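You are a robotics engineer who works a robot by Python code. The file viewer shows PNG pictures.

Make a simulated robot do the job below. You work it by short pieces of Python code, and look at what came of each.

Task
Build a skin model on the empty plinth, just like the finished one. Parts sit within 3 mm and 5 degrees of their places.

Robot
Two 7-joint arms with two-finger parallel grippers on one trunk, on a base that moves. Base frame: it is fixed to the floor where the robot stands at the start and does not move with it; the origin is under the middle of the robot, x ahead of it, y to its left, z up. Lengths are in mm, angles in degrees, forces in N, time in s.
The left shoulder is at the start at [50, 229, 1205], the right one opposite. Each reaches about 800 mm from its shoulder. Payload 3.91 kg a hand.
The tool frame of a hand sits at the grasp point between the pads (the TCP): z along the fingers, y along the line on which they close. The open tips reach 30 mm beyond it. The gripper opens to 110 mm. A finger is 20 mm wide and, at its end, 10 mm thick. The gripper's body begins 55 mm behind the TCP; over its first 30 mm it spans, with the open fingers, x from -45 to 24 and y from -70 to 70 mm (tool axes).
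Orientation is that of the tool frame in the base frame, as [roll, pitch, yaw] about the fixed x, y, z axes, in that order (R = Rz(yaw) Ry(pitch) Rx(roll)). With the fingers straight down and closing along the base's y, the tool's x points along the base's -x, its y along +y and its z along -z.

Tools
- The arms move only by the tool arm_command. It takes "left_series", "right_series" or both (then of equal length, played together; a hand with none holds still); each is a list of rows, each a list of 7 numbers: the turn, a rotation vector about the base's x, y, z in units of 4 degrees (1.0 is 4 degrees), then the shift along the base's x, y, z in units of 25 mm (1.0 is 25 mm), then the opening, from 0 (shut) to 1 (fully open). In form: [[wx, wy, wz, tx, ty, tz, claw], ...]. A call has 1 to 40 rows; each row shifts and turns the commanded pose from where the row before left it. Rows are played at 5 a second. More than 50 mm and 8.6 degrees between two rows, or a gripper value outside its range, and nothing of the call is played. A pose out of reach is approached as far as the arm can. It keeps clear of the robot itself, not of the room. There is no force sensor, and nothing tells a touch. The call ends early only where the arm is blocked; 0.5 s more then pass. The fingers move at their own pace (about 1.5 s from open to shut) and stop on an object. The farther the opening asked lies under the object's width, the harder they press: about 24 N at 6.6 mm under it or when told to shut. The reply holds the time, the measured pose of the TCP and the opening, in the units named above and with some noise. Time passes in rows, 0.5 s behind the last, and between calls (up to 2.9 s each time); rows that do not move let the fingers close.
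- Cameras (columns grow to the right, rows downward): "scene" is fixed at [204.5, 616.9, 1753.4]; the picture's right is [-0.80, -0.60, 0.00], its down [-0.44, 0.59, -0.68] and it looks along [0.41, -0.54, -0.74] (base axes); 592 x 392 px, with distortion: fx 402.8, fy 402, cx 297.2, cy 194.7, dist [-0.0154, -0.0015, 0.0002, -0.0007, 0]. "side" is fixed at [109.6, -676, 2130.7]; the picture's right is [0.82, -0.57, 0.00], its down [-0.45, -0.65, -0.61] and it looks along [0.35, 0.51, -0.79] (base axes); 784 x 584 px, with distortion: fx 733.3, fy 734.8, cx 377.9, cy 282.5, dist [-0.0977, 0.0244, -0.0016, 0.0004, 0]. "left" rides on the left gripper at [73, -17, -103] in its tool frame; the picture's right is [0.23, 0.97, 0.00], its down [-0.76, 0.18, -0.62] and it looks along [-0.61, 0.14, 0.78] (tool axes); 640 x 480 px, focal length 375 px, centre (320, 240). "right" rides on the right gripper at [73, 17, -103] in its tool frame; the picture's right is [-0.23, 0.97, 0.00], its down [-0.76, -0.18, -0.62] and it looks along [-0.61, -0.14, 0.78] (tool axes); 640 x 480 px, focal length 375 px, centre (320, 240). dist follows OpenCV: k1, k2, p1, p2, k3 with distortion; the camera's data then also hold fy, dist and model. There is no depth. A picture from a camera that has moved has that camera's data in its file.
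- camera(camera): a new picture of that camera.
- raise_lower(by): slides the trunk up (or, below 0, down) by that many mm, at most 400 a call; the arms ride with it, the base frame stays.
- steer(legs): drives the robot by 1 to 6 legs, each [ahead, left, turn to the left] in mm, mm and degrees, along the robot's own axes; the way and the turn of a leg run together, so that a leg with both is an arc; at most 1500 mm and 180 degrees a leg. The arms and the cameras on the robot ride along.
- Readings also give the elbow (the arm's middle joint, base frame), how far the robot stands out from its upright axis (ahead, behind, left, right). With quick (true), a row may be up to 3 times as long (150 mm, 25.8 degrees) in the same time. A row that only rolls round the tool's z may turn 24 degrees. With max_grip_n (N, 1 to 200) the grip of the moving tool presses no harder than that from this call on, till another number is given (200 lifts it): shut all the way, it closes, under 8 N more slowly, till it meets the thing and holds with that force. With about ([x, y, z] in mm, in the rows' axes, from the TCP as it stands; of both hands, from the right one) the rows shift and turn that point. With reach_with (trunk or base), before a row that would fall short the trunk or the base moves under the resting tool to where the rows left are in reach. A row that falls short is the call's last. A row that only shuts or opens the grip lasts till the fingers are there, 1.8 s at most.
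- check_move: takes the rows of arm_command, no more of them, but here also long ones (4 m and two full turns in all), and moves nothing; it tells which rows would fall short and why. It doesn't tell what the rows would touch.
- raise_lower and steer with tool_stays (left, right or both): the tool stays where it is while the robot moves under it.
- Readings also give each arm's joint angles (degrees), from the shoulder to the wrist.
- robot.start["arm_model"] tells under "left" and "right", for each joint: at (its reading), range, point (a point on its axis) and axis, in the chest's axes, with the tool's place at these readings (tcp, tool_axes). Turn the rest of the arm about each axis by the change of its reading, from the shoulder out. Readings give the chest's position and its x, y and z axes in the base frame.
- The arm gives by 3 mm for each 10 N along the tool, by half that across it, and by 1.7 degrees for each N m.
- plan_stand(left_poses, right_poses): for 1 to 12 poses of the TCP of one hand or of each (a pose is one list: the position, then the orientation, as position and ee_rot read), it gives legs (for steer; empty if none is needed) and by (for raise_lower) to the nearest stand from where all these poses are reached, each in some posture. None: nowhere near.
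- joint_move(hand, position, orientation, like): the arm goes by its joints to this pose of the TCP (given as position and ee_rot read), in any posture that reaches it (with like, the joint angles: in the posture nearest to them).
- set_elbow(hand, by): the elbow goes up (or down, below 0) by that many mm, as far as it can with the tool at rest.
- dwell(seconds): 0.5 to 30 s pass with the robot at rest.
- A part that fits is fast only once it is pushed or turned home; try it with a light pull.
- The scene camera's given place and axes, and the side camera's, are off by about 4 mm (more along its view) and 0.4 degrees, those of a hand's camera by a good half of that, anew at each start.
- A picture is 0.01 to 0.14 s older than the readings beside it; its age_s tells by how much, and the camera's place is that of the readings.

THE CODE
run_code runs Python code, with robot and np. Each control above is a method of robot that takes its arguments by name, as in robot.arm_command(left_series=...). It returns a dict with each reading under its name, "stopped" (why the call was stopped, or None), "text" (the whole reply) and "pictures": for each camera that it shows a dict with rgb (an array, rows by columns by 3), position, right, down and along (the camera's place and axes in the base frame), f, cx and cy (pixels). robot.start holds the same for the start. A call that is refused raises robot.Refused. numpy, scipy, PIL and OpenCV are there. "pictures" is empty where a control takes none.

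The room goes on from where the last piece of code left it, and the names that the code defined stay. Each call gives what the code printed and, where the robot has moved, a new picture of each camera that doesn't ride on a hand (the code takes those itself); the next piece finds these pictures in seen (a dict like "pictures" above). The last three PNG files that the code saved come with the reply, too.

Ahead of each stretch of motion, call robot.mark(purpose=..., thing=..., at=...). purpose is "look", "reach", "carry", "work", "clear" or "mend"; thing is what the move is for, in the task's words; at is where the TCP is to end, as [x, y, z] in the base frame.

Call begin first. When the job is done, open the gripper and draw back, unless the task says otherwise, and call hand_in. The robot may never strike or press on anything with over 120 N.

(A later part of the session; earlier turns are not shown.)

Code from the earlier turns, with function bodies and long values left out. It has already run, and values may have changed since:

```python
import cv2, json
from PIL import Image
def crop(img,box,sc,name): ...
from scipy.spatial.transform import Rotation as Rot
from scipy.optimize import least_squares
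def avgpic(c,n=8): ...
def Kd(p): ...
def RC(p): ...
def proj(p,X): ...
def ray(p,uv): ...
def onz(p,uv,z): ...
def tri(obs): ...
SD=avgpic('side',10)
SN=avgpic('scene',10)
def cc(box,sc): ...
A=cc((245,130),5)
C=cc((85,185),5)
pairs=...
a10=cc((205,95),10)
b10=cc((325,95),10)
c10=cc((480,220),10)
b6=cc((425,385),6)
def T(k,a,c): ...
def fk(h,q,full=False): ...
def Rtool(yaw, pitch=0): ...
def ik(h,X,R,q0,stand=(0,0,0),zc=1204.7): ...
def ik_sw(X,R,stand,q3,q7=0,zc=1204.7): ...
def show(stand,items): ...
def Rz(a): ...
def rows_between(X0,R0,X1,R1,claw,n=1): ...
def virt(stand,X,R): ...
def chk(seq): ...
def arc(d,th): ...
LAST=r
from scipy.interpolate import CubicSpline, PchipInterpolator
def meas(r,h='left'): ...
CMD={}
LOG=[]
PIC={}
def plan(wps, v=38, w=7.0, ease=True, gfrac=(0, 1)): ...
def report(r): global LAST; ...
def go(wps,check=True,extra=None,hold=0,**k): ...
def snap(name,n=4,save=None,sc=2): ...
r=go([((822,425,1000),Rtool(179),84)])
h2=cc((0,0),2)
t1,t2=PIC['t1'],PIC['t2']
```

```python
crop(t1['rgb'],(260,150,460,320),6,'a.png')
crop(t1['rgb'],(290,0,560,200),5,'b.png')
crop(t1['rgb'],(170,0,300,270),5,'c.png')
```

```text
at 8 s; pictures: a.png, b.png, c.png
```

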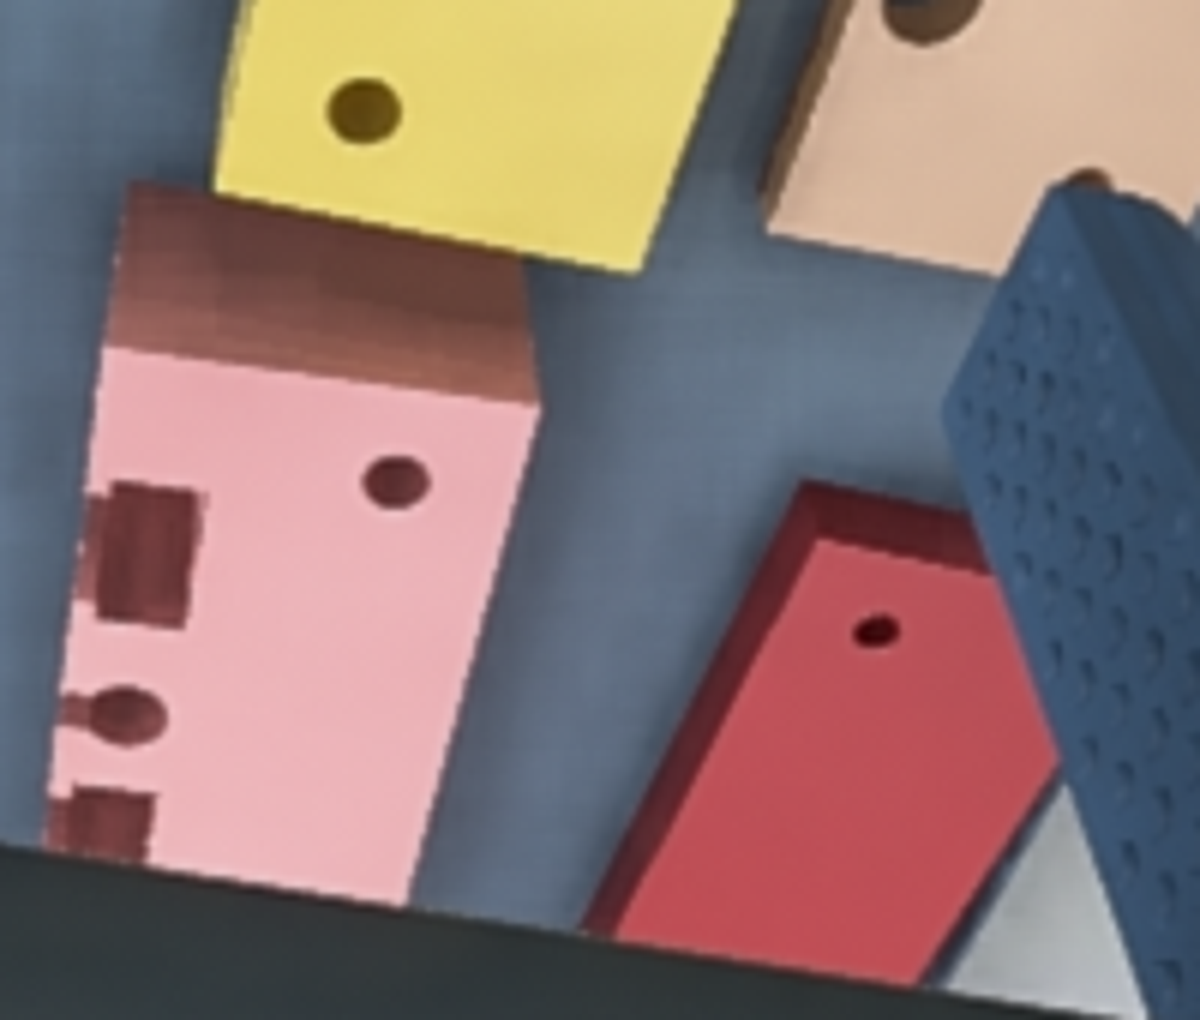

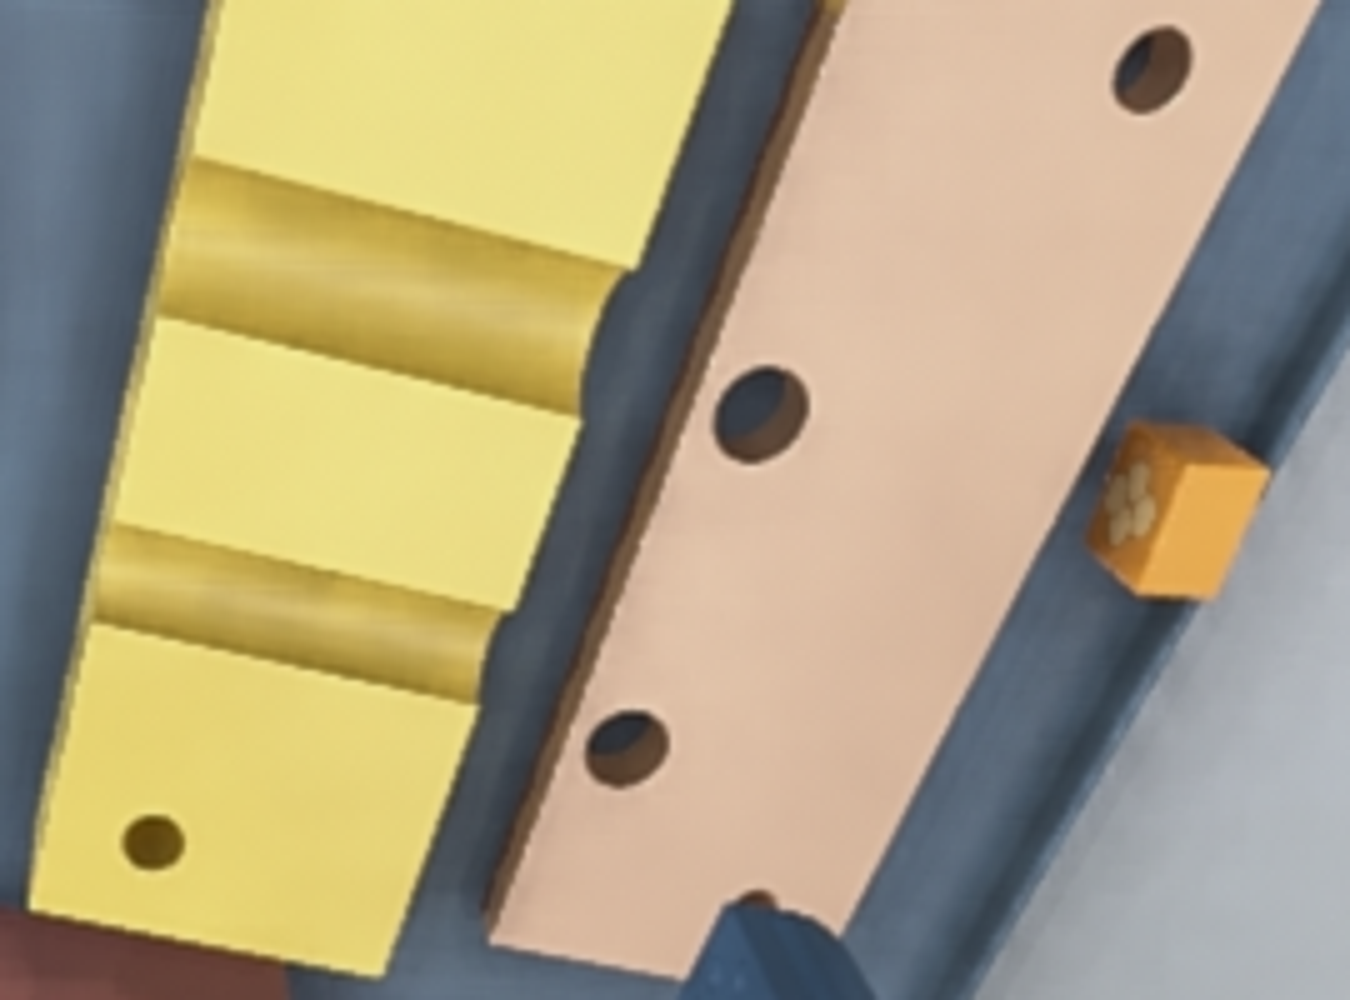

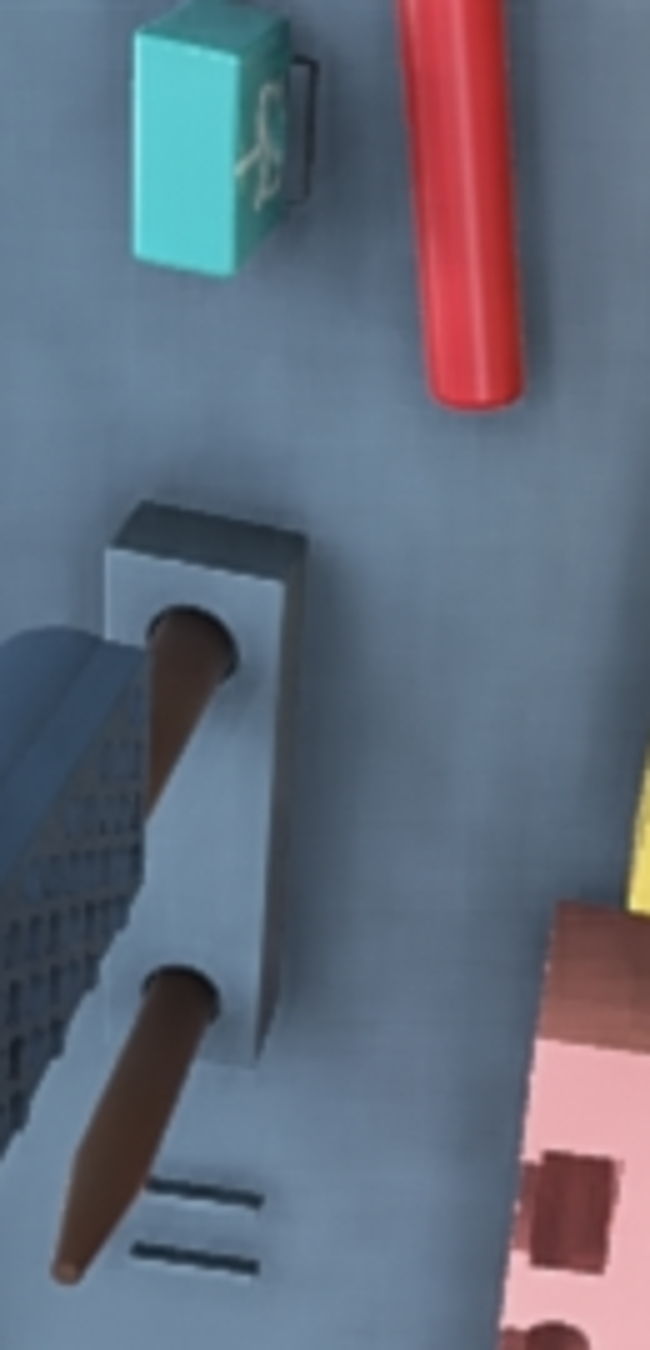

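```python
PIC['SD']=SD; PIC['SN']=SN
OBS={}
def ob(pt,view,uv): OBS.setdefault(pt,{})[view]=np.array(uv,float)
for k,(a,c) in pairs.items():
    if k in('teal','orange'): continue
    ob(k,'SD',A(*a)); ob(k,'SN',C(*c))
for k,(a,c) in {'red2':((742,72),(80,381)),'red3':((801,137),(175,311)),'red4':((541,254),(363,470)),
 'pink1':((549,305),(476,395)),'pink2':((801,168),(261,259)),'pink3':((875,232),(343,184)),'pink4':((622,376),(555,314)),
 'yel2':((512,326),(488,436)),'yel3':((580,398),(572,359)),'yel4':((303,541),(800,519)),
 'skin1':((153,394),(616,752)),'skin2':((423,260),(377,571)),'skin3':((486,327),(466,486)),'skin4':((217,467),(699,655))}.items():
    ob(k,'SD',A(*a)); ob(k,'SN',C(*c))
for k,a,c in [('pinL_top',b6(412,124),b10(384,303)),('pinL_bot',b6(373,278),b10(345,552)),('pinR_top',b6(696,438),b10(564,124)),('pinR_bot',b6(636,574),b10(523,360)),
 ('pl_FL',b6(93,284),b10(473,730)),('pl_BL',b6(386,84),b10(146,580)),('pl_BR',b6(866,612),b10(466,243)),('pl_FR',b6(566,852),b10(778,368)),('pl_FLb',b6(88,316),b10(465,778)),
 ('m_FL',c10(128,215),a10(335,503)),('m_BL',c10(330,97),a10(188,432)),('m_FR',c10(632,697),a10(657,243)),('m_hL',c10(320,174),a10(262,422)),
 ('m_hair1',c10(408,220),a10(437,238)),('m_hair2',c10(584,380),a10(546,155)),('m_teal',c10(218,390),a10(412,505)),('m_or',c10(402,535),a10(527,397)),('m_red',c10(266,538),a10(465,547)),('m_blue',c10(402,670),a10(553,472)),('m_FLb',c10(74,510),a10(368,745))]:
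    ob(k,'SD',a); ob(k,'SN',c)
ca=cc((260,150),6); cb=cc((290,0),5); c3=cc((170,0),5)
for k,uv in {'yelh2':ca(365,111),'yel3':ca(215,191),'yel2':ca(640,275),'pink4':ca(104,346),'pink1':ca(541,405),'pinkh1':ca(396,482),'skin3':ca(767,233),'red4':ca(818,538),'red4b':ca(802,478),'redh1':ca(877,631),
  'skinh1':cb(1153,70),'skinH1':cb(762,414),'skinH2':cb(628,748),'hair2':c3(68,1273)}.items(): ob(k,'t1',uv)
ca=cc((280,0),7); cb=cc((240,160),7)
for k,uv in {'red4':ca(146,74),'red4b':ca(156,42),'red1':ca(938,290),'redh1':ca(323,372),'redh2':cb(306,549),'red3':cb(123,629),'red2':cb(660,735)}.items(): ob(k,'t2',uv)
ob('red1','SD',A(485,188))
def corr(p,d):
    # d: rotation vector (deg) and shift, both in the camera's axes
    R=RC(p); q=dict(p); q['position']=p['position']+R.T@d[3:6]
    R2=Rot.from_rotvec(d[:3],degrees=True).as_matrix().T@R
    q['right'],q['down'],q['along']=R2; return q
def projf(p,X):
    Xc=(np.atleast_2d(X)-p['position'])@np.array([p['right'],p['down'],p['along']]).T
    x,y=Xc[:,0]/Xc[:,2],Xc[:,1]/Xc[:,2]
    if 'dist' in p:
        k1,k2,p1,p2,k3=p['dist']; r2=x*x+y*y; f=1+k1*r2+k2*r2**2+k3*r2**3
        x,y=x*f+2*p1*x*y+p2*(r2+2*x*x),y*f+p1*(r2+2*y*y)+2*p2*x*y
    return np.c_[x*p['f']+p['cx'],y*p.get('fy',p['f'])+p['cy']]
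CAL={}
def BA(cons=None,sp=(0.06,0.35),verbose=True):
    names=[k for k in OBS if len(OBS[k])>1]; views=sorted({v for k in names for v in OBS[k]}-{'SD','SN'})
    X0=np.array([tri([(PIC[v],uv) for v,uv in OBS[k].items()])[0] for k in names])
    nv=len(views); idx={k:i for i,k in enumerate(names)}
    per={v:([idx[k] for k in names if v in OBS[k]],np.array([OBS[k][v] for k in names if v in OBS[k]])) for v in views+['SD','SN']}
    def cams(z):
        c={'SD':corr(SD,z[0:6]),'SN':corr(SN,z[6:12])}
        for i,v in enumerate(views): c[v]=corr(PIC[v],z[12:18]+z[18+6*i:24+6*i])
        return c
    def f(z):
        c=cams(z); X=z[18+6*nv:].reshape(-1,3); res=[]
        for v,(ii,uv) in per.items(): res.append(((projf(c[v],X[ii])-uv)/(0.3 if v in('SD','SN') else 0.35)).ravel())
        res+= [z[0:3]/.3,z[3:6]/4,z[6:9]/.3,z[9:12]/4,z[12:15]/.2,z[15:18]/1.7]
        res.append((z[18:18+6*nv].reshape(-1,6)/np.repeat(sp,3)).ravel())
        if cons: res.append(np.array(cons({k:X[i] for k,i in idx.items()})))
        return np.concatenate(res)
    s=least_squares(f,np.r_[np.zeros(18+6*nv),X0.ravel()],loss='soft_l1',f_scale=2.)
    z=s.x; CAL['z']=z[:18]; CAL['cams']=cams(z); CAL['P']={k:z[18+6*nv:].reshape(-1,3)[i] for k,i in idx.items()}
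    cov=np.linalg.inv(s.jac.T@s.jac); sg=np.sqrt(np.diag(cov))
    print('SD',z[:6],'SN',z[6:12]); print('hand',z[12:18],'+-',sg[12:18],'cost',s.cost,len(s.fun)-len(z))
    for i,v in enumerate(views): print(' ',v,z[18+6*i:24+6*i])
    if verbose:
        for k,i in idx.items():
            if verbose is True or any(k.startswith(a) for a in verbose):
                print(k,CAL['P'][k],'+-',sg[18+6*nv+3*i:21+6*nv+3*i],{v:round(float(np.linalg.norm(projf(CAL['cams'][v],CAL['P'][k])[0]-uv)),1) for v,uv in OBS[k].items()})
def cons1(P):
    o=[]
    for g in (['redh1','redh2','red1','red2','red3','red4'],['pinkh1','pinkh2','pink1','pink2','pink3','pink4'],['yelh1','yelh2','yel2','yel3','yel4'],['skinh1','skinh2','skinH1','skinH2','skin1','skin2','skin3','skin4'],['pl_FL','pl_BL','pl_BR','pl_FR','pinL_bot','pinR_bot','m_FLb']):
        z=np.array([P[k][2] for k in g]); o+=list((z-z.mean())/0.3)
    return o
BA(cons1)
```

```text
SD [-0.18 -0.23 -0.13 -0.47 -3.07 -3.86] SN [-0.03  0.69  0.17  0.8  -1.5   0.44]
hand [ 0.01 -0.16  0.09  0.07 -0.58  0.75] +- [0.17 0.15 0.15 1.57 1.58 1.64] cost 41.778971189752745 116
  t1 [-0.04 -0.03  0.   -0.12  0.3   0.09]
  t2 [ 0.04  0.01  0.01  0.12 -0.33 -0.05]
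redh1 [789.92 418.   899.49] +- [1.79 1.73 2.06] {'SD': 0.3, 'SN': 0.4, 't1': 0.1, 't2': 0.1}
redh2 [909.65 413.93 899.33] +- [2.01 1.8  2.06] {'SD': 0.1, 'SN': 0.4, 't2': 0.1}
pinkh1 [759.04 333.38 926.02] +- [1.83 1.71 2.04] {'SD': 0.3, 'SN': 0.2, 't1': 0.1}
pinkh2 [878.48 340.45 925.95] +- [2.02 1.84 2.04] {'SD': 0.1, 'SN': 0.1}
yelh1 [594.35 317.76 912.9 ] +- [1.8  1.79 2.03] {'SD': 0.2, 'SN': 0.3}
yelh2 [713.98 318.63 912.78] +- [1.81 1.7  2.03] {'SD': 0.2, 'SN': 0.2, 't1': 0.2}
skinh1 [592.01 415.64 896.57] +- [1.75 1.77 2.04] {'SD': 0.1, 'SN': 0.1, 't1': 0.1}
skinh2 [712.03 418.16 896.52] +- [1.9  1.81 2.05] {'SD': 0.1, 'SN': 0.1}
skinH1 [640.47 386.21 896.62] +- [1.76 1.73 2.05] {'SD': 0.2, 'SN': 0.2, 't1': 0.1}
skinH2 [690.36 387.25 896.53] +- [1.8  1.73 2.05] {'SD': 0.0, 'SN': 0.1, 't1': 0.0}
hair1 [705.51 233.54 974.48] +- [1.84 1.76 2.1 ] {'SD': 0.1, 'SN': 0.1}
hair2 [766.15 236.33 972.58] +- [1.86 1.67 2.  ] {'SD': 0.0, 'SN': 0.5, 't1': 0.1}
red2 [926.17 453.27 899.32] +- [2.06 1.83 2.07] {'SD': 0.3, 'SN': 0.3, 't2': 0.1}
red3 [923.41 397.39 899.39] +- [2.05 1.81 2.06] {'SD': 0.2, 'SN': 0.4, 't2': 0.2}
red4 [774.62 402.69 899.22] +- [1.78 1.73 2.04] {'SD': 0.5, 'SN': 0.9, 't1': 0.1, 't2': 0.2}
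pink1 [743.01 348.66 925.88] +- [1.8  1.71 2.04] {'SD': 0.3, 'SN': 0.3, 't1': 0.2}
pink2 [892.74 357.63 925.87] +- [2.06 1.87 2.05] {'SD': 0.3, 'SN': 0.4}
pink3 [896.17 301.48 926.02] +- [2.05 1.86 2.04] {'SD': 0.2, 'SN': 0.2}
pink4 [746.56 292.53 925.91] +- [1.81 1.69 2.04] {'SD': 0.1, 'SN': 0.3, 't1': 0.1}
yel2 [728.81 358.6  912.86] +- [1.83 1.73 2.04] {'SD': 0.1, 'SN': 0.4, 't1': 0.2}
yel3 [729.16 302.58 912.78] +- [1.84 1.7  2.03] {'SD': 0.2, 'SN': 0.2, 't1': 0.1}
yel4 [580.07 300.97 912.64] +- [1.83 1.83 2.04] {'SD': 0.5, 'SN': 0.6}
skin1 [575.51 430.38 896.53] +- [1.82 1.82 2.05] {'SD': 0.2, 'SN': 0.2}
skin2 [726.41 433.95 896.51] +- [1.92 1.82 2.05] {'SD': 0.2, 'SN': 0.1}
skin3 [727.6  378.31 896.57] +- [1.85 1.73 2.05] {'SD': 0.4, 'SN': 0.2, 't1': 0.2}
skin4 [577.52 374.85 896.41] +- [1.82 1.81 2.05] {'SD': 0.3, 'SN': 0.3}
pinL_top [ 614.62 -288.81 1006.69] +- [2.17 2.23 2.37] {'SD': 0.1, 'SN': 0.3}
pinL_bot [ 614.88 -289.11  907.79] +- [2.22 2.27 2.34] {'SD': 0.1, 'SN': 0.2}
pinR_top [ 617.99 -408.62 1003.06] +- [2.34 2.42 2.5 ] {'SD': 0.0, 'SN': 0.1}
pinR_bot [ 617.14 -408.62  907.87] +- [2.38 2.46 2.35] {'SD': 0.1, 'SN': 0.3}
pl_FL [ 542.75 -241.6   907.77] +- [2.14 2.2  2.33] {'SD': 0.1, 'SN': 0.1}
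pl_BL [ 660.45 -239.52  907.84] +- [2.2  2.21 2.34] {'SD': 0.2, 'SN': 0.4}
pl_BR [ 664.92 -456.6   907.76] +- [2.48 2.54 2.35] {'SD': 0.1, 'SN': 0.3}
pl_FR [ 545.82 -460.11  907.67] +- [2.43 2.55 2.35] {'SD': 0.2, 'SN': 0.5}
pl_FLb [ 542.36 -242.03  886.68] +- [2.18 2.21 2.49] {'SD': 0.0, 'SN': 0.0}
m_FL [ 855.5     2.29 1004.87] +- [2.05 1.94 2.2 ] {'SD': 0.0, 'SN': 0.1}
m_BL [ 911.34    3.64 1004.36] +- [2.12 1.98 2.24] {'SD': 0.0, 'SN': 0.0}
m_FR [ 858.13 -148.01 1003.84] +- [2.21 2.13 2.36] {'SD': 0.2, 'SN': 0.4}
m_hL [ 895.54  -11.57 1005.16] +- [2.13 2.   2.26] {'SD': 0.2, 'SN': 0.3}
m_hair1 [ 866.28  -60.28 1055.62] +- [2.08 2.   2.18] {'SD': 0.0, 'SN': 0.1}
m_hair2 [ 867.63 -110.   1055.22] +- [2.12 2.06 2.22] {'SD': 0.1, 'SN': 0.1}
m_teal [856.65 -29.94 980.74] +- [2.12 2.   2.3 ] {'SD': 0.2, 'SN': 0.3}
m_or [858.21 -83.42 986.75] +- [2.14 2.04 2.29] {'SD': 0.0, 'SN': 0.0}
m_red [857.4  -49.76 951.38] +- [2.14 2.02 2.32] {'SD': 0.1, 'SN': 0.1}
m_blue [857.79 -91.96 951.88] +- [2.17 2.06 2.35] {'SD': 0.0, 'SN': 0.0}
m_FLb [855.88   2.19 907.9 ] +- [2.16 2.02 2.33] {'SD': 0.2, 'SN': 0.3}
red4b [774.52 402.59 884.66] +- [1.8  1.74 2.12] {'t1': 0.0, 't2': 0.0}
red1 [776.25 458.44 899.23] +- [1.79 1.76 2.07] {'t2': 0.1, 'SD': 0.7}
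at 8 s; pictures: none, as the robot has not moved
```

```python
from scipy.ndimage import map_coordinates
def ortho(p,x0,x1,y0,y1,z,sc=5):
    # picture rows: +x up, columns: +y to the left
    xs=np.arange(x1,x0,-1/sc); ys=np.arange(y1,y0,-1/sc)
    Xg,Yg=np.meshgrid(xs,ys,indexing='ij'); uv=projf(p,np.c_[Xg.ravel(),Yg.ravel(),np.full(Xg.size,z)])
    return cv2.remap(p['rgb'],uv[:,0].reshape(Xg.shape).astype('f4'),uv[:,1].reshape(Xg.shape).astype('f4'),cv2.INTER_CUBIC)
def prof(p,x,ys,z):
    uv=projf(p,np.c_[np.full(len(ys),x),ys,np.full(len(ys),z)])
    return np.array([map_coordinates(p['rgb'][...,c].astype(float),[uv[:,1],uv[:,0]],order=1) for c in range(3)]).T
c1,c2=CAL['cams']['t1'],CAL['cams']['t2']
ys=np.arange(450,476,.25)
for z in (890,892,894):
    for nm,p,xs in (('t1',c1,(590,610,680,700)),('t2',c2,(770,800,840,880,910))):
        o=[]
        for x in xs:
            g=np.mean([prof(p,x+d,ys,z)[:,0] for d in(-2,-1,0,1,2)],0); d=np.gradient(g); o.append(ys[np.argmax(d)])
        print(z,nm,xs,o)
im=Image.fromarray(np.hstack([ortho(c1,560,740,430,490,892,6),ortho(c2,760,940,430,490,892,6)])); im.save('a.png')
# fingertips
p=PIC['t2']; img=np.array(Image.fromarray(p['rgb'][100:260,140:500]).resize((360*4,160*4),Image.BICUBIC))
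for sy in(-1,1):
    for sx in(-1,1):
        for z in (30,20):
            u=projf(c2,p['Xm']+p['Rm']@np.array([10*sx,sy*84/2,z]))[0]; cv2.circle(img,(int((u[0]-140+.5)*4),int((u[1]-100+.5)*4)),3,(255,255,0),-1)
Image.fromarray(img).save('b.png')
```

```text
890 t1 (590, 610, 680, 700) [np.float64(462.75), np.float64(463.25), np.float64(464.25), np.float64(464.75)]
890 t2 (770, 800, 840, 880, 910) [np.float64(464.75), np.float64(465.25), np.float64(463.75), np.float64(466.75), np.float64(464.75)]
892 t1 (590, 610, 680, 700) [np.float64(461.5), np.float64(461.75), np.float64(463.0), np.float64(463.5)]
892 t2 (770, 800, 840, 880, 910) [np.float64(464.0), np.float64(464.75), np.float64(463.25), np.float64(466.25), np.float64(464.5)]
894 t1 (590, 610, 680, 700) [np.float64(460.25), np.float64(460.25), np.float64(461.75), np.float64(462.0)]
894 t2 (770, 800, 840, 880, 910) [np.float64(463.5), np.float64(464.25), np.float64(462.75), np.float64(465.75), np.float64(463.75)]
at 8 s; pictures: a.png, b.png
```

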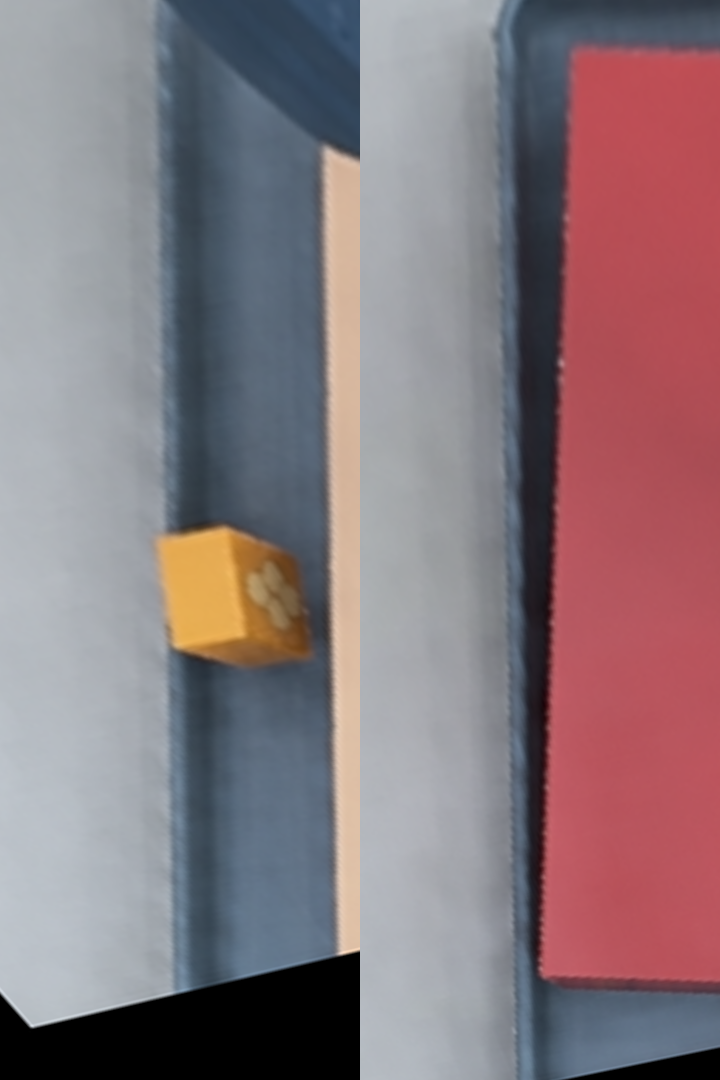

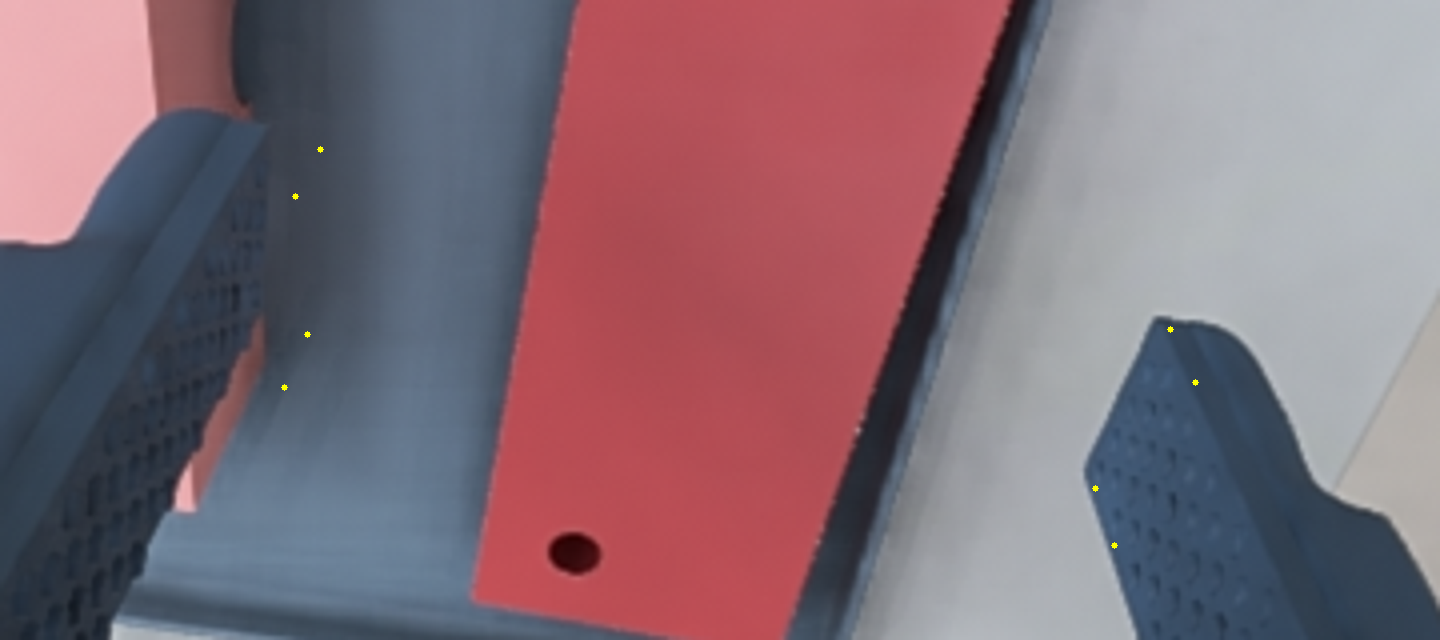

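```python
P0=dict(P0left); P0['Xm'],P0['Rm']=meas(robot.start); P0['gap']=110.1; PIC['p0']=P0
def tiles(items,name,sc=8,half=28,cols=3):
    ims=[]
    for img,(u,v) in items:
        pad=np.pad(img,((half,half),(half,half),(0,0)))
        t=pad[v:v+2*half,u:u+2*half]; t=np.clip((t/255.)**0.8*255,0,255).astype('u1')
        ims.append(np.array(Image.fromarray(t).resize((2*half*sc,2*half*sc),Image.BICUBIC)))
    while len(ims)%cols: ims.append(np.zeros_like(ims[0]))
    Image.fromarray(np.vstack([np.hstack(ims[i:i+cols]) for i in range(0,len(ims),cols)])).save(name)
it=[(P0['rgb'],(165,148)),(t1['rgb'],(195,152)),(t2['rgb'],(203,155)),(P0['rgb'],(455,205)),(t1['rgb'],(432,200)),(t2['rgb'],(425,198))]
tiles(it,'a.png',sc=6,half=35)
```

```text
at 8 s; pictures: a.png
```

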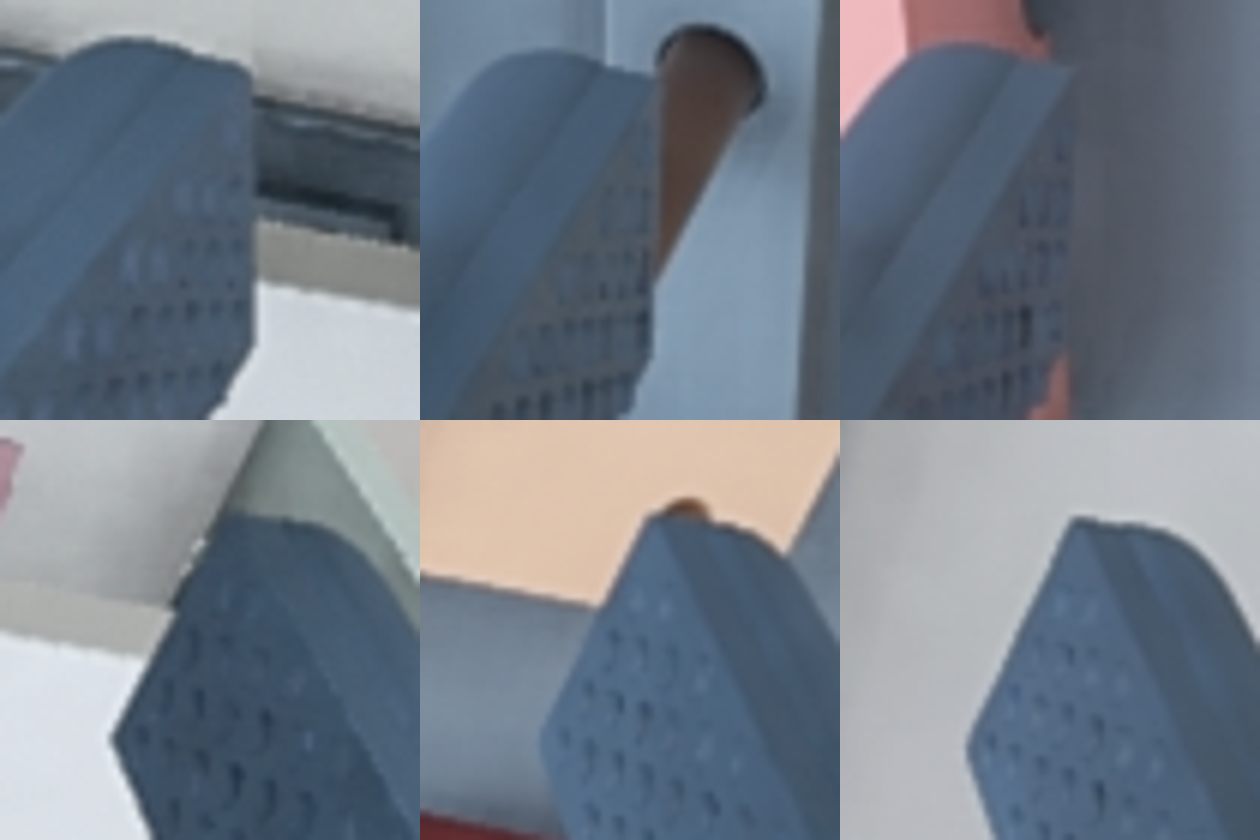

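```python
def tuv(c,xy,i,sc=6,half=35,cols=3):
    x=xy[0]-(i%cols)*2*half*sc; y=xy[1]-(i//cols)*2*half*sc
    return np.array([c[0]-half+(x+.5)/sc-.5,c[1]-half+(y+.5)/sc-.5])
FO=[]
for i,(gap,sy,n,f) in enumerate([(110,-1,(251,70),(255,345)),(90,-1,(660,76),(653,352)),(84.2,-1,(1076,66),(1066,345)),(110,1,(222,512),(111,739)),(90,1,(650,516),(538,742)),(84.2,1,(1074,516),(966,747))]):
    FO+=[(gap,sy,1,tuv(it[i][1],n,i)),(gap,sy,-1,tuv(it[i][1],f,i))]
def givenT():
    ps=[p for p in PIC.values() if 'Xm' in p]
    pos=np.array([p['Rm'].T@(p['position']-p['Xm']) for p in ps]); Rm=Rot.from_matrix([RC(p)@p['Rm'] for p in ps]).mean().as_matrix()
    return {'position':pos.mean(0),'right':Rm[0],'down':Rm[1],'along':Rm[2],'f':375.,'cx':320.,'cy':240.},pos
GT,pos=givenT(); print(GT,pos)
def ff(z):
    c=corr(GT,z[:6]); res=[(projf(c,[sx*(10+z[7]),sy*(g/2+z[6]),30])[0]-uv)/.4 for g,sy,sx,uv in FO]
    return np.r_[np.ravel(res),(z[:3]-CAL['z'][12:15])/.16,z[3:6]/2.5,z[6]/3,z[7]/.3]
s=least_squares(ff,np.zeros(8)); print(s.x,np.sqrt(np.diag(np.linalg.inv(s.jac.T@s.jac))),s.cost); print(s.fun[:24]*.4); print(corr(GT,s.x[:6])['position'])
```

```text
{'position': array([  73.41,  -17.96, -103.48]), 'right': array([ 0.23,  0.97, -0.  ]), 'down': array([-0.76,  0.18, -0.62]), 'along': array([-0.61,  0.14,  0.78]), 'f': 375.0, 'cx': 320.0, 'cy': 240.0} [[  74.25  -18.06 -103.26]
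 [  72.89  -18.56 -102.91]
 [  73.08  -17.25 -104.28]]
[ 0.02 -0.09  0.02  2.22  1.1  -0.92  2.16 -0.18] [0.15 0.15 0.06 0.44 0.45 1.1  0.36 0.09] 11.925933164749665
[ 0.27 -0.56  0.31  0.14 -0.27  0.36 -0.58 -0.    0.31  0.72 -0.13 -0.4   0.91  0.02 -0.46 -0.17 -0.02 -0.49  0.24  0.16 -0.32  0.09 -0.29  0.1 ]
[  73.64  -15.73 -104.9 ]
at 8 s; pictures: none, as the robot has not moved
```

```python
def BA(cons=None,sp=(0.06,0.35),verbose=True):
    global GT
    GT,_=givenT()
    names=[k for k in OBS if len(OBS[k])>1]; views=sorted({v for k in names for v in OBS[k]}-{'SD','SN'})
    X0=np.array([CAL['P'][k] if k in CAL['P'] else tri([(PIC[v],uv) for v,uv in OBS[k].items()])[0] for k in names])
    nv=len(views); idx={k:i for i,k in enumerate(names)}; o=20+6*nv
    per={v:([idx[k] for k in names if v in OBS[k]],np.array([OBS[k][v] for k in names if v in OBS[k]])) for v in views+['SD','SN']}
    FG=np.array([a[:3] for a in FO]); FU=np.array([a[3] for a in FO])
    def cams(z):
        c={'SD':corr(SD,z[0:6]),'SN':corr(SN,z[6:12])}
        for i,v in enumerate(views): c[v]=corr(PIC[v],z[12:18]+z[20+6*i:26+6*i])
        return c
    def f(z):
        c=cams(z); X=z[o:].reshape(-1,3); res=[]
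        for v,(ii,uv) in per.items(): res.append(((projf(c[v],X[ii])-uv)/(0.3 if v in('SD','SN') else 0.4)).ravel())
        res+= [z[0:3]/.3,z[3:6]/4,z[6:9]/.3,z[9:12]/4,z[12:15]/.2,z[15:18]/2,[z[18]/3,z[19]/.3]]
        res.append(((projf(corr(GT,z[12:18]),np.c_[FG[:,2]*(10+z[19]),FG[:,1]*(FG[:,0]/2+z[18]),np.full(len(FG),30)])-FU)/.6).ravel())
        res.append((z[20:o].reshape(-1,6)/np.repeat(sp,3)).ravel())
        if cons: res.append(np.array(cons({k:X[i] for k,i in idx.items()})))
        return np.concatenate(res)
    s=least_squares(f,np.r_[CAL['z'],np.zeros(2+6*nv),X0.ravel()],loss='soft_l1',f_scale=2.)
    z=s.x; CAL['z']=z[:18]; CAL['cams']=cams(z); CAL['P']={k:z[o:].reshape(-1,3)[i] for k,i in idx.items()}; CAL['T']=corr(GT,z[12:18])
    cov=np.linalg.inv(s.jac.T@s.jac); sg=np.sqrt(np.diag(cov))
    print('SD',z[:6],'SN',z[6:12]); print('hand',z[12:20],'+-',sg[12:18],'cost',s.cost,len(s.fun)-len(z),'camT',CAL['T']['position'])
    for i,v in enumerate(views): print(' ',v,z[20+6*i:26+6*i])
    if verbose:
        for k,i in idx.items():
            if verbose is True or any(k.startswith(a) for a in verbose):
                print(k,CAL['P'][k],'+-',sg[o+3*i:o+3+3*i],{v:round(float(np.linalg.norm(projf(CAL['cams'][v],CAL['P'][k])[0]-uv)),1) for v,uv in OBS[k].items()})
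BA(cons1,verbose=['red','pin'])
P=CAL['P']; ctr=np.mean([P['red%d'%i] for i in(1,2,3,4)],0); d=P['red3']+P['red2']-P['red4']-P['red1']; yaw=np.degrees(np.arctan2(d[1],d[0])); print(ctr,yaw)
RG=ctr-7*d/np.linalg.norm(d)
r=go([((RG[0],RG[1],ctr[2]+30+22),Rtool(180+yaw),70)],v=30)
p=snap('t3',save='a.png')
```

```text
SD [-0.14 -0.27 -0.18 -0.24 -4.65 -3.2 ] SN [-0.04  0.62  0.15  0.22 -1.44 -1.18]
hand [-0.03 -0.12  0.02  2.26  0.8   0.11  1.83 -0.23] +- [0.16 0.15 0.08 0.45 0.49 1.31] cost 47.86088992216369 140 camT [  73.25  -15.6  -103.9 ]
  t1 [-0.04 -0.04  0.01 -0.18  0.31  0.11]
  t2 [ 0.04  0.02  0.01  0.17 -0.36 -0.07]
redh1 [790.19 420.4  900.97] +- [0.86 0.47 1.61] {'SD': 0.3, 'SN': 0.4, 't1': 0.1, 't2': 0.1}
redh2 [909.92 416.49 900.82] +- [1.2  0.58 1.61] {'SD': 0.1, 'SN': 0.3, 't2': 0.1}
pinkh1 [759.38 335.77 927.46] +- [0.99 0.49 1.61] {'SD': 0.3, 'SN': 0.2, 't1': 0.1}
pinkh2 [878.82 342.97 927.39] +- [1.24 0.77 1.61] {'SD': 0.1, 'SN': 0.1}
red2 [926.38 455.82 900.81] +- [1.26 0.65 1.61] {'SD': 0.3, 'SN': 0.3, 't2': 0.1}
red3 [923.66 399.98 900.87] +- [1.24 0.59 1.61] {'SD': 0.2, 'SN': 0.4, 't2': 0.2}
red4 [774.88 405.06 900.7 ] +- [0.84 0.45 1.59] {'SD': 0.5, 'SN': 0.9, 't1': 0.1, 't2': 0.2}
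pink1 [743.36 351.05 927.33] +- [0.95 0.5  1.61] {'SD': 0.3, 'SN': 0.2, 't1': 0.2}
pink2 [893.05 360.16 927.32] +- [1.3  0.82 1.61] {'SD': 0.3, 'SN': 0.4}
pink3 [896.54 304.02 927.47] +- [1.28 0.81 1.61] {'SD': 0.2, 'SN': 0.2}
pink4 [746.95 294.91 927.35] +- [0.96 0.48 1.6 ] {'SD': 0.1, 'SN': 0.3, 't1': 0.1}
pinL_top [ 615.7  -286.52 1007.73] +- [1.51 1.66 2.09] {'SD': 0.1, 'SN': 0.3}
pinL_bot [ 615.99 -286.78  908.85] +- [1.5  1.65 2.03] {'SD': 0.1, 'SN': 0.2}
pinR_top [ 619.21 -406.31 1004.04] +- [1.68 1.91 2.23] {'SD': 0.0, 'SN': 0.1}
pinR_bot [ 618.37 -406.27  908.93] +- [1.67 1.91 2.04] {'SD': 0.1, 'SN': 0.3}
red4b [774.81 404.96 886.14] +- [0.86 0.48 1.72] {'t1': 0.0, 't2': 0.0}
red1 [776.46 460.76 900.71] +- [0.85 0.57 1.62] {'t2': 0.2, 'SD': 0.7}
[850.35 430.41 900.77] -1.9204408415343561
4 rows
t 9.6 stop None X [844.1 429.3 953.4] err [ 0.75 -1.34  0.63] rot err [-0.6   0.12 -0.08] gap 69.8 q [92.6, 79.4, -106.7, 65.0, -82.9, 77.1, -152.6] chest [116.7, 270.6, 1209.7]
t3 cam in tool(meas) [  73.94  -17.75 -102.09] (cmd) [  72.99  -17.9  -103.03] along [-606.07  141.89  782.7 ] right [227.7 973.7  -0.3]
at 10 s; pictures: scene, side, a.png
```

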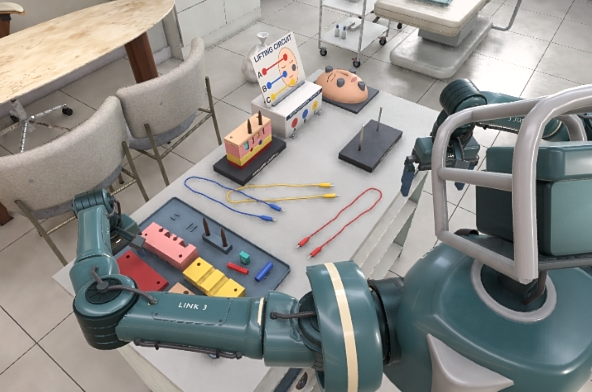

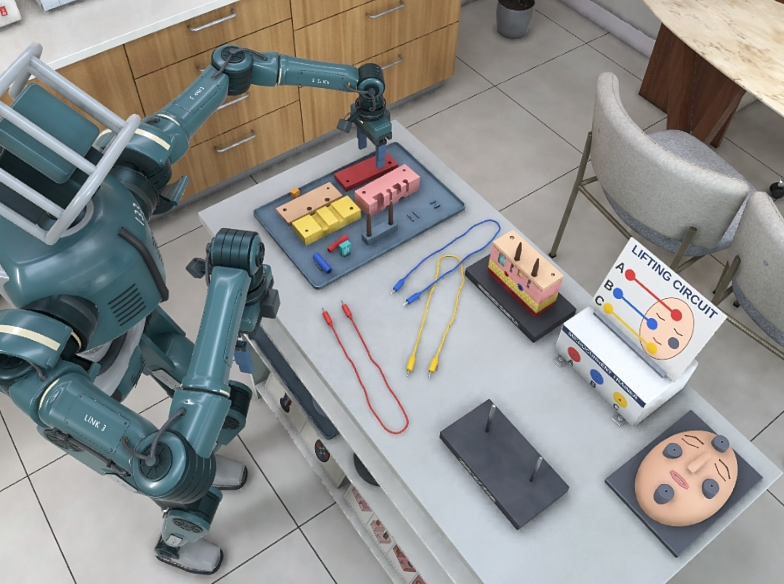

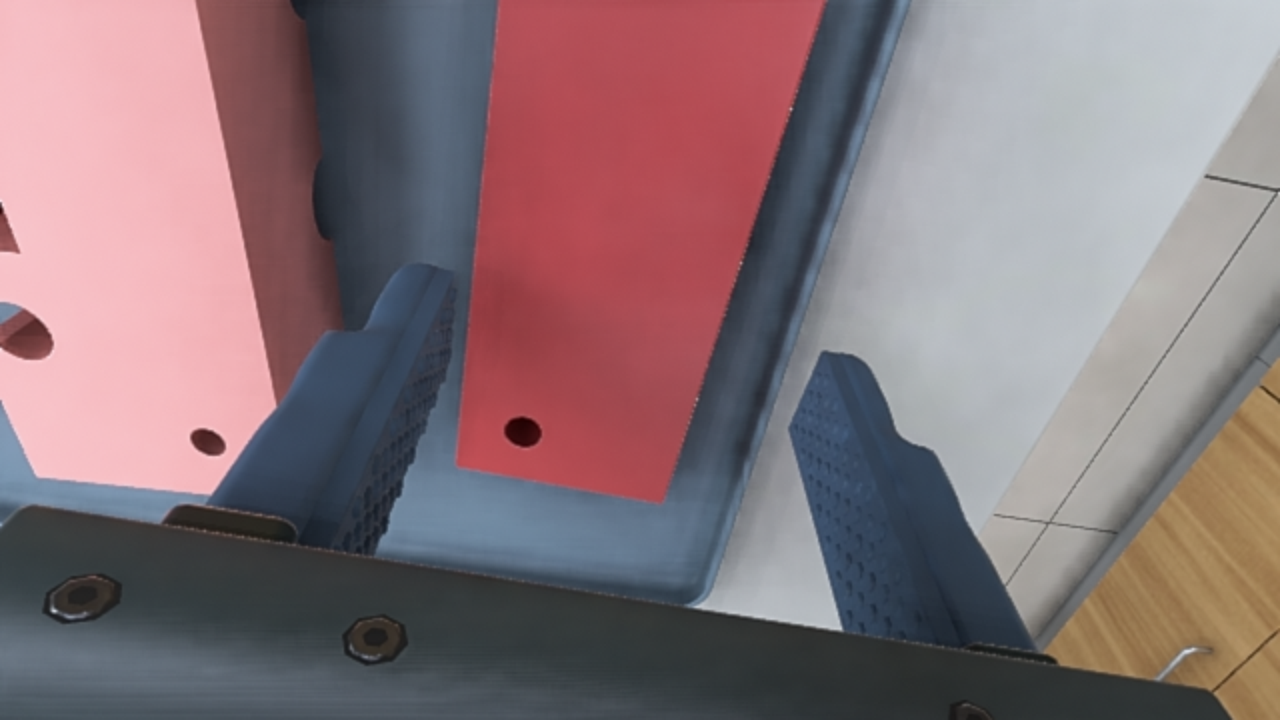

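```python
t3=PIC['t3']; c3_=corr(t3,CAL['z'][12:18])
Q=onz(c3_,[h2(456,465),h2(664,503),h2(523,432),h2(497,2),h2(826,2)],900.8); print(Q, np.linalg.norm(Q[0]-Q[1]))
print(onz(c3_,[h2(207,441),h2(35,477)],927.4),P['pinkh2'],P['pink3'])
SD2=avgpic('side',6); SN2=avgpic('scene',6)
a=np.array(Image.fromarray(SD['rgb'][130:300,245:475]).resize((690,510),Image.BICUBIC)); b=np.array(Image.fromarray(SD2['rgb'][130:300,245:475]).resize((690,510),Image.BICUBIC))
Image.fromarray(np.hstack([a,b])).save('a.png')
Image.fromarray(np.clip(np.abs(SD2['rgb'].astype(int)-SD['rgb'])*3,0,255).astype('u1')).save('b.png')
```

```text
[[895.36 391.35 900.8 ]
 [897.1  447.16 900.8 ]
 [881.44 407.49 900.8 ]
 [790.61 394.13 900.8 ]
 [779.46 450.78 900.8 ]] 55.84152920060812
[[878.05 343.74 927.4 ]
 [895.9  304.72 927.4 ]] [878.82 342.97 927.39] [896.54 304.02 927.47]
at 10 s; pictures: a.png, b.png
```

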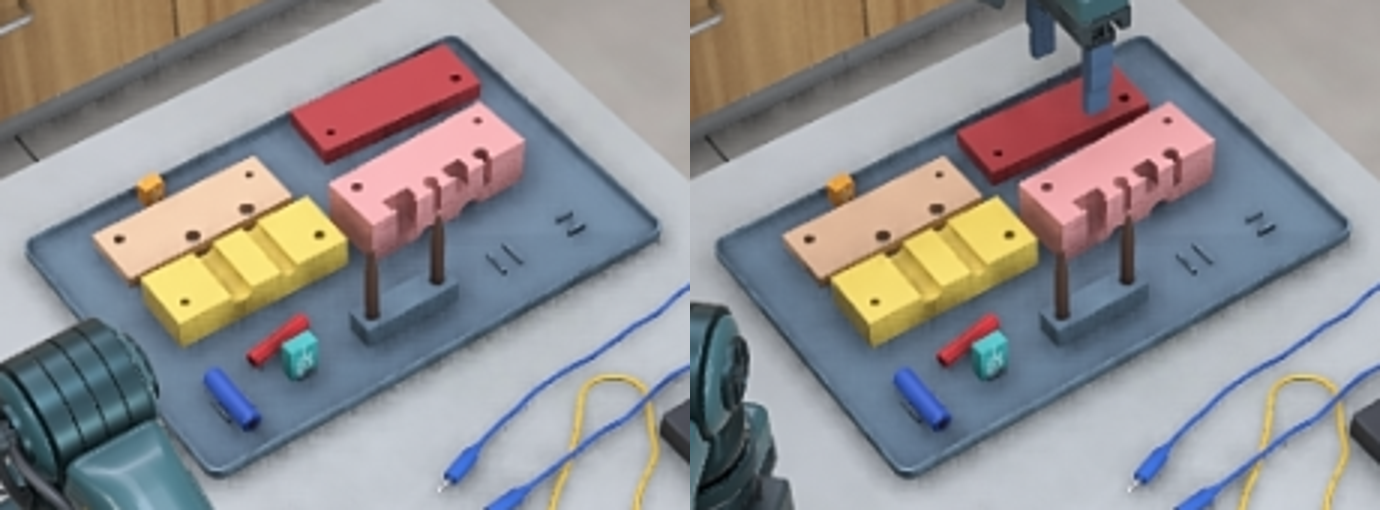

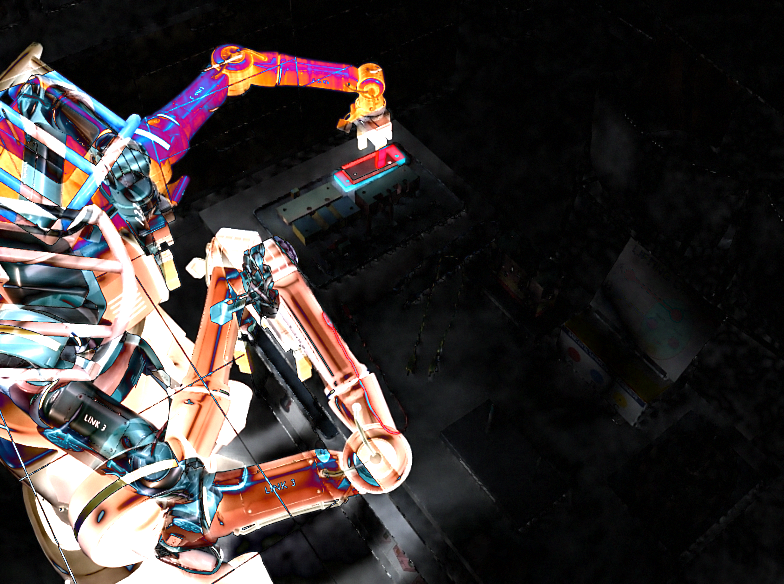

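```python
def toolpose(p):
    R=RC(p).T@RC(GT); return p['position']-R@GT['position'],R
def sync():
    p=robot.camera(camera='left')['pictures']['left']; X,R=toolpose(p)
    print('sync',X,'dX',X-CMD['X'],'dR',Rot.from_matrix(R@CMD['R'].T).as_rotvec(degrees=True)); CMD['X'],CMD['R']=X,R
GT,_=givenT(); print(GT['position'])
sync()
robot.mark(purpose='reach',thing='red muscle layer of the skin model',at=[814.3,420.6,921.5])
r=go([((816,420.6,942),Rtool(178.35),64),((814.3,420.6,921.5),Rtool(178.35),63)],v=14)
p=snap('t4',save='a.png'); sync()
```

```text
[  73.54  -17.91 -103.14]
sync [843.54 429.41 952.23] dX [ 0.19 -1.23 -0.54] dR [-0.63  0.21 -0.06]
6 rows
t 11.5 stop None X [814.2 421.2 921.4] err [-0.1  0.6 -0.1] rot err [ 0.3  -0.01 -0.55] gap 62.5 q [89.3, 82.2, -107.8, 74.1, -85.1, 72.4, -146.1] chest [116.6, 270.5, 1209.7]
t4 cam in tool(meas) [  73.    -19.07 -104.6 ] (cmd) [  73.3   -18.32 -104.4 ] along [-606.85  141.81  782.05] right [228.34 973.56   0.6 ]
sync [814.64 419.95 922.81] dX [ 0.34 -0.65  1.31] dR [ 0.23  0.01 -0.5 ]
at 12 s; pictures: scene, side, a.png
```

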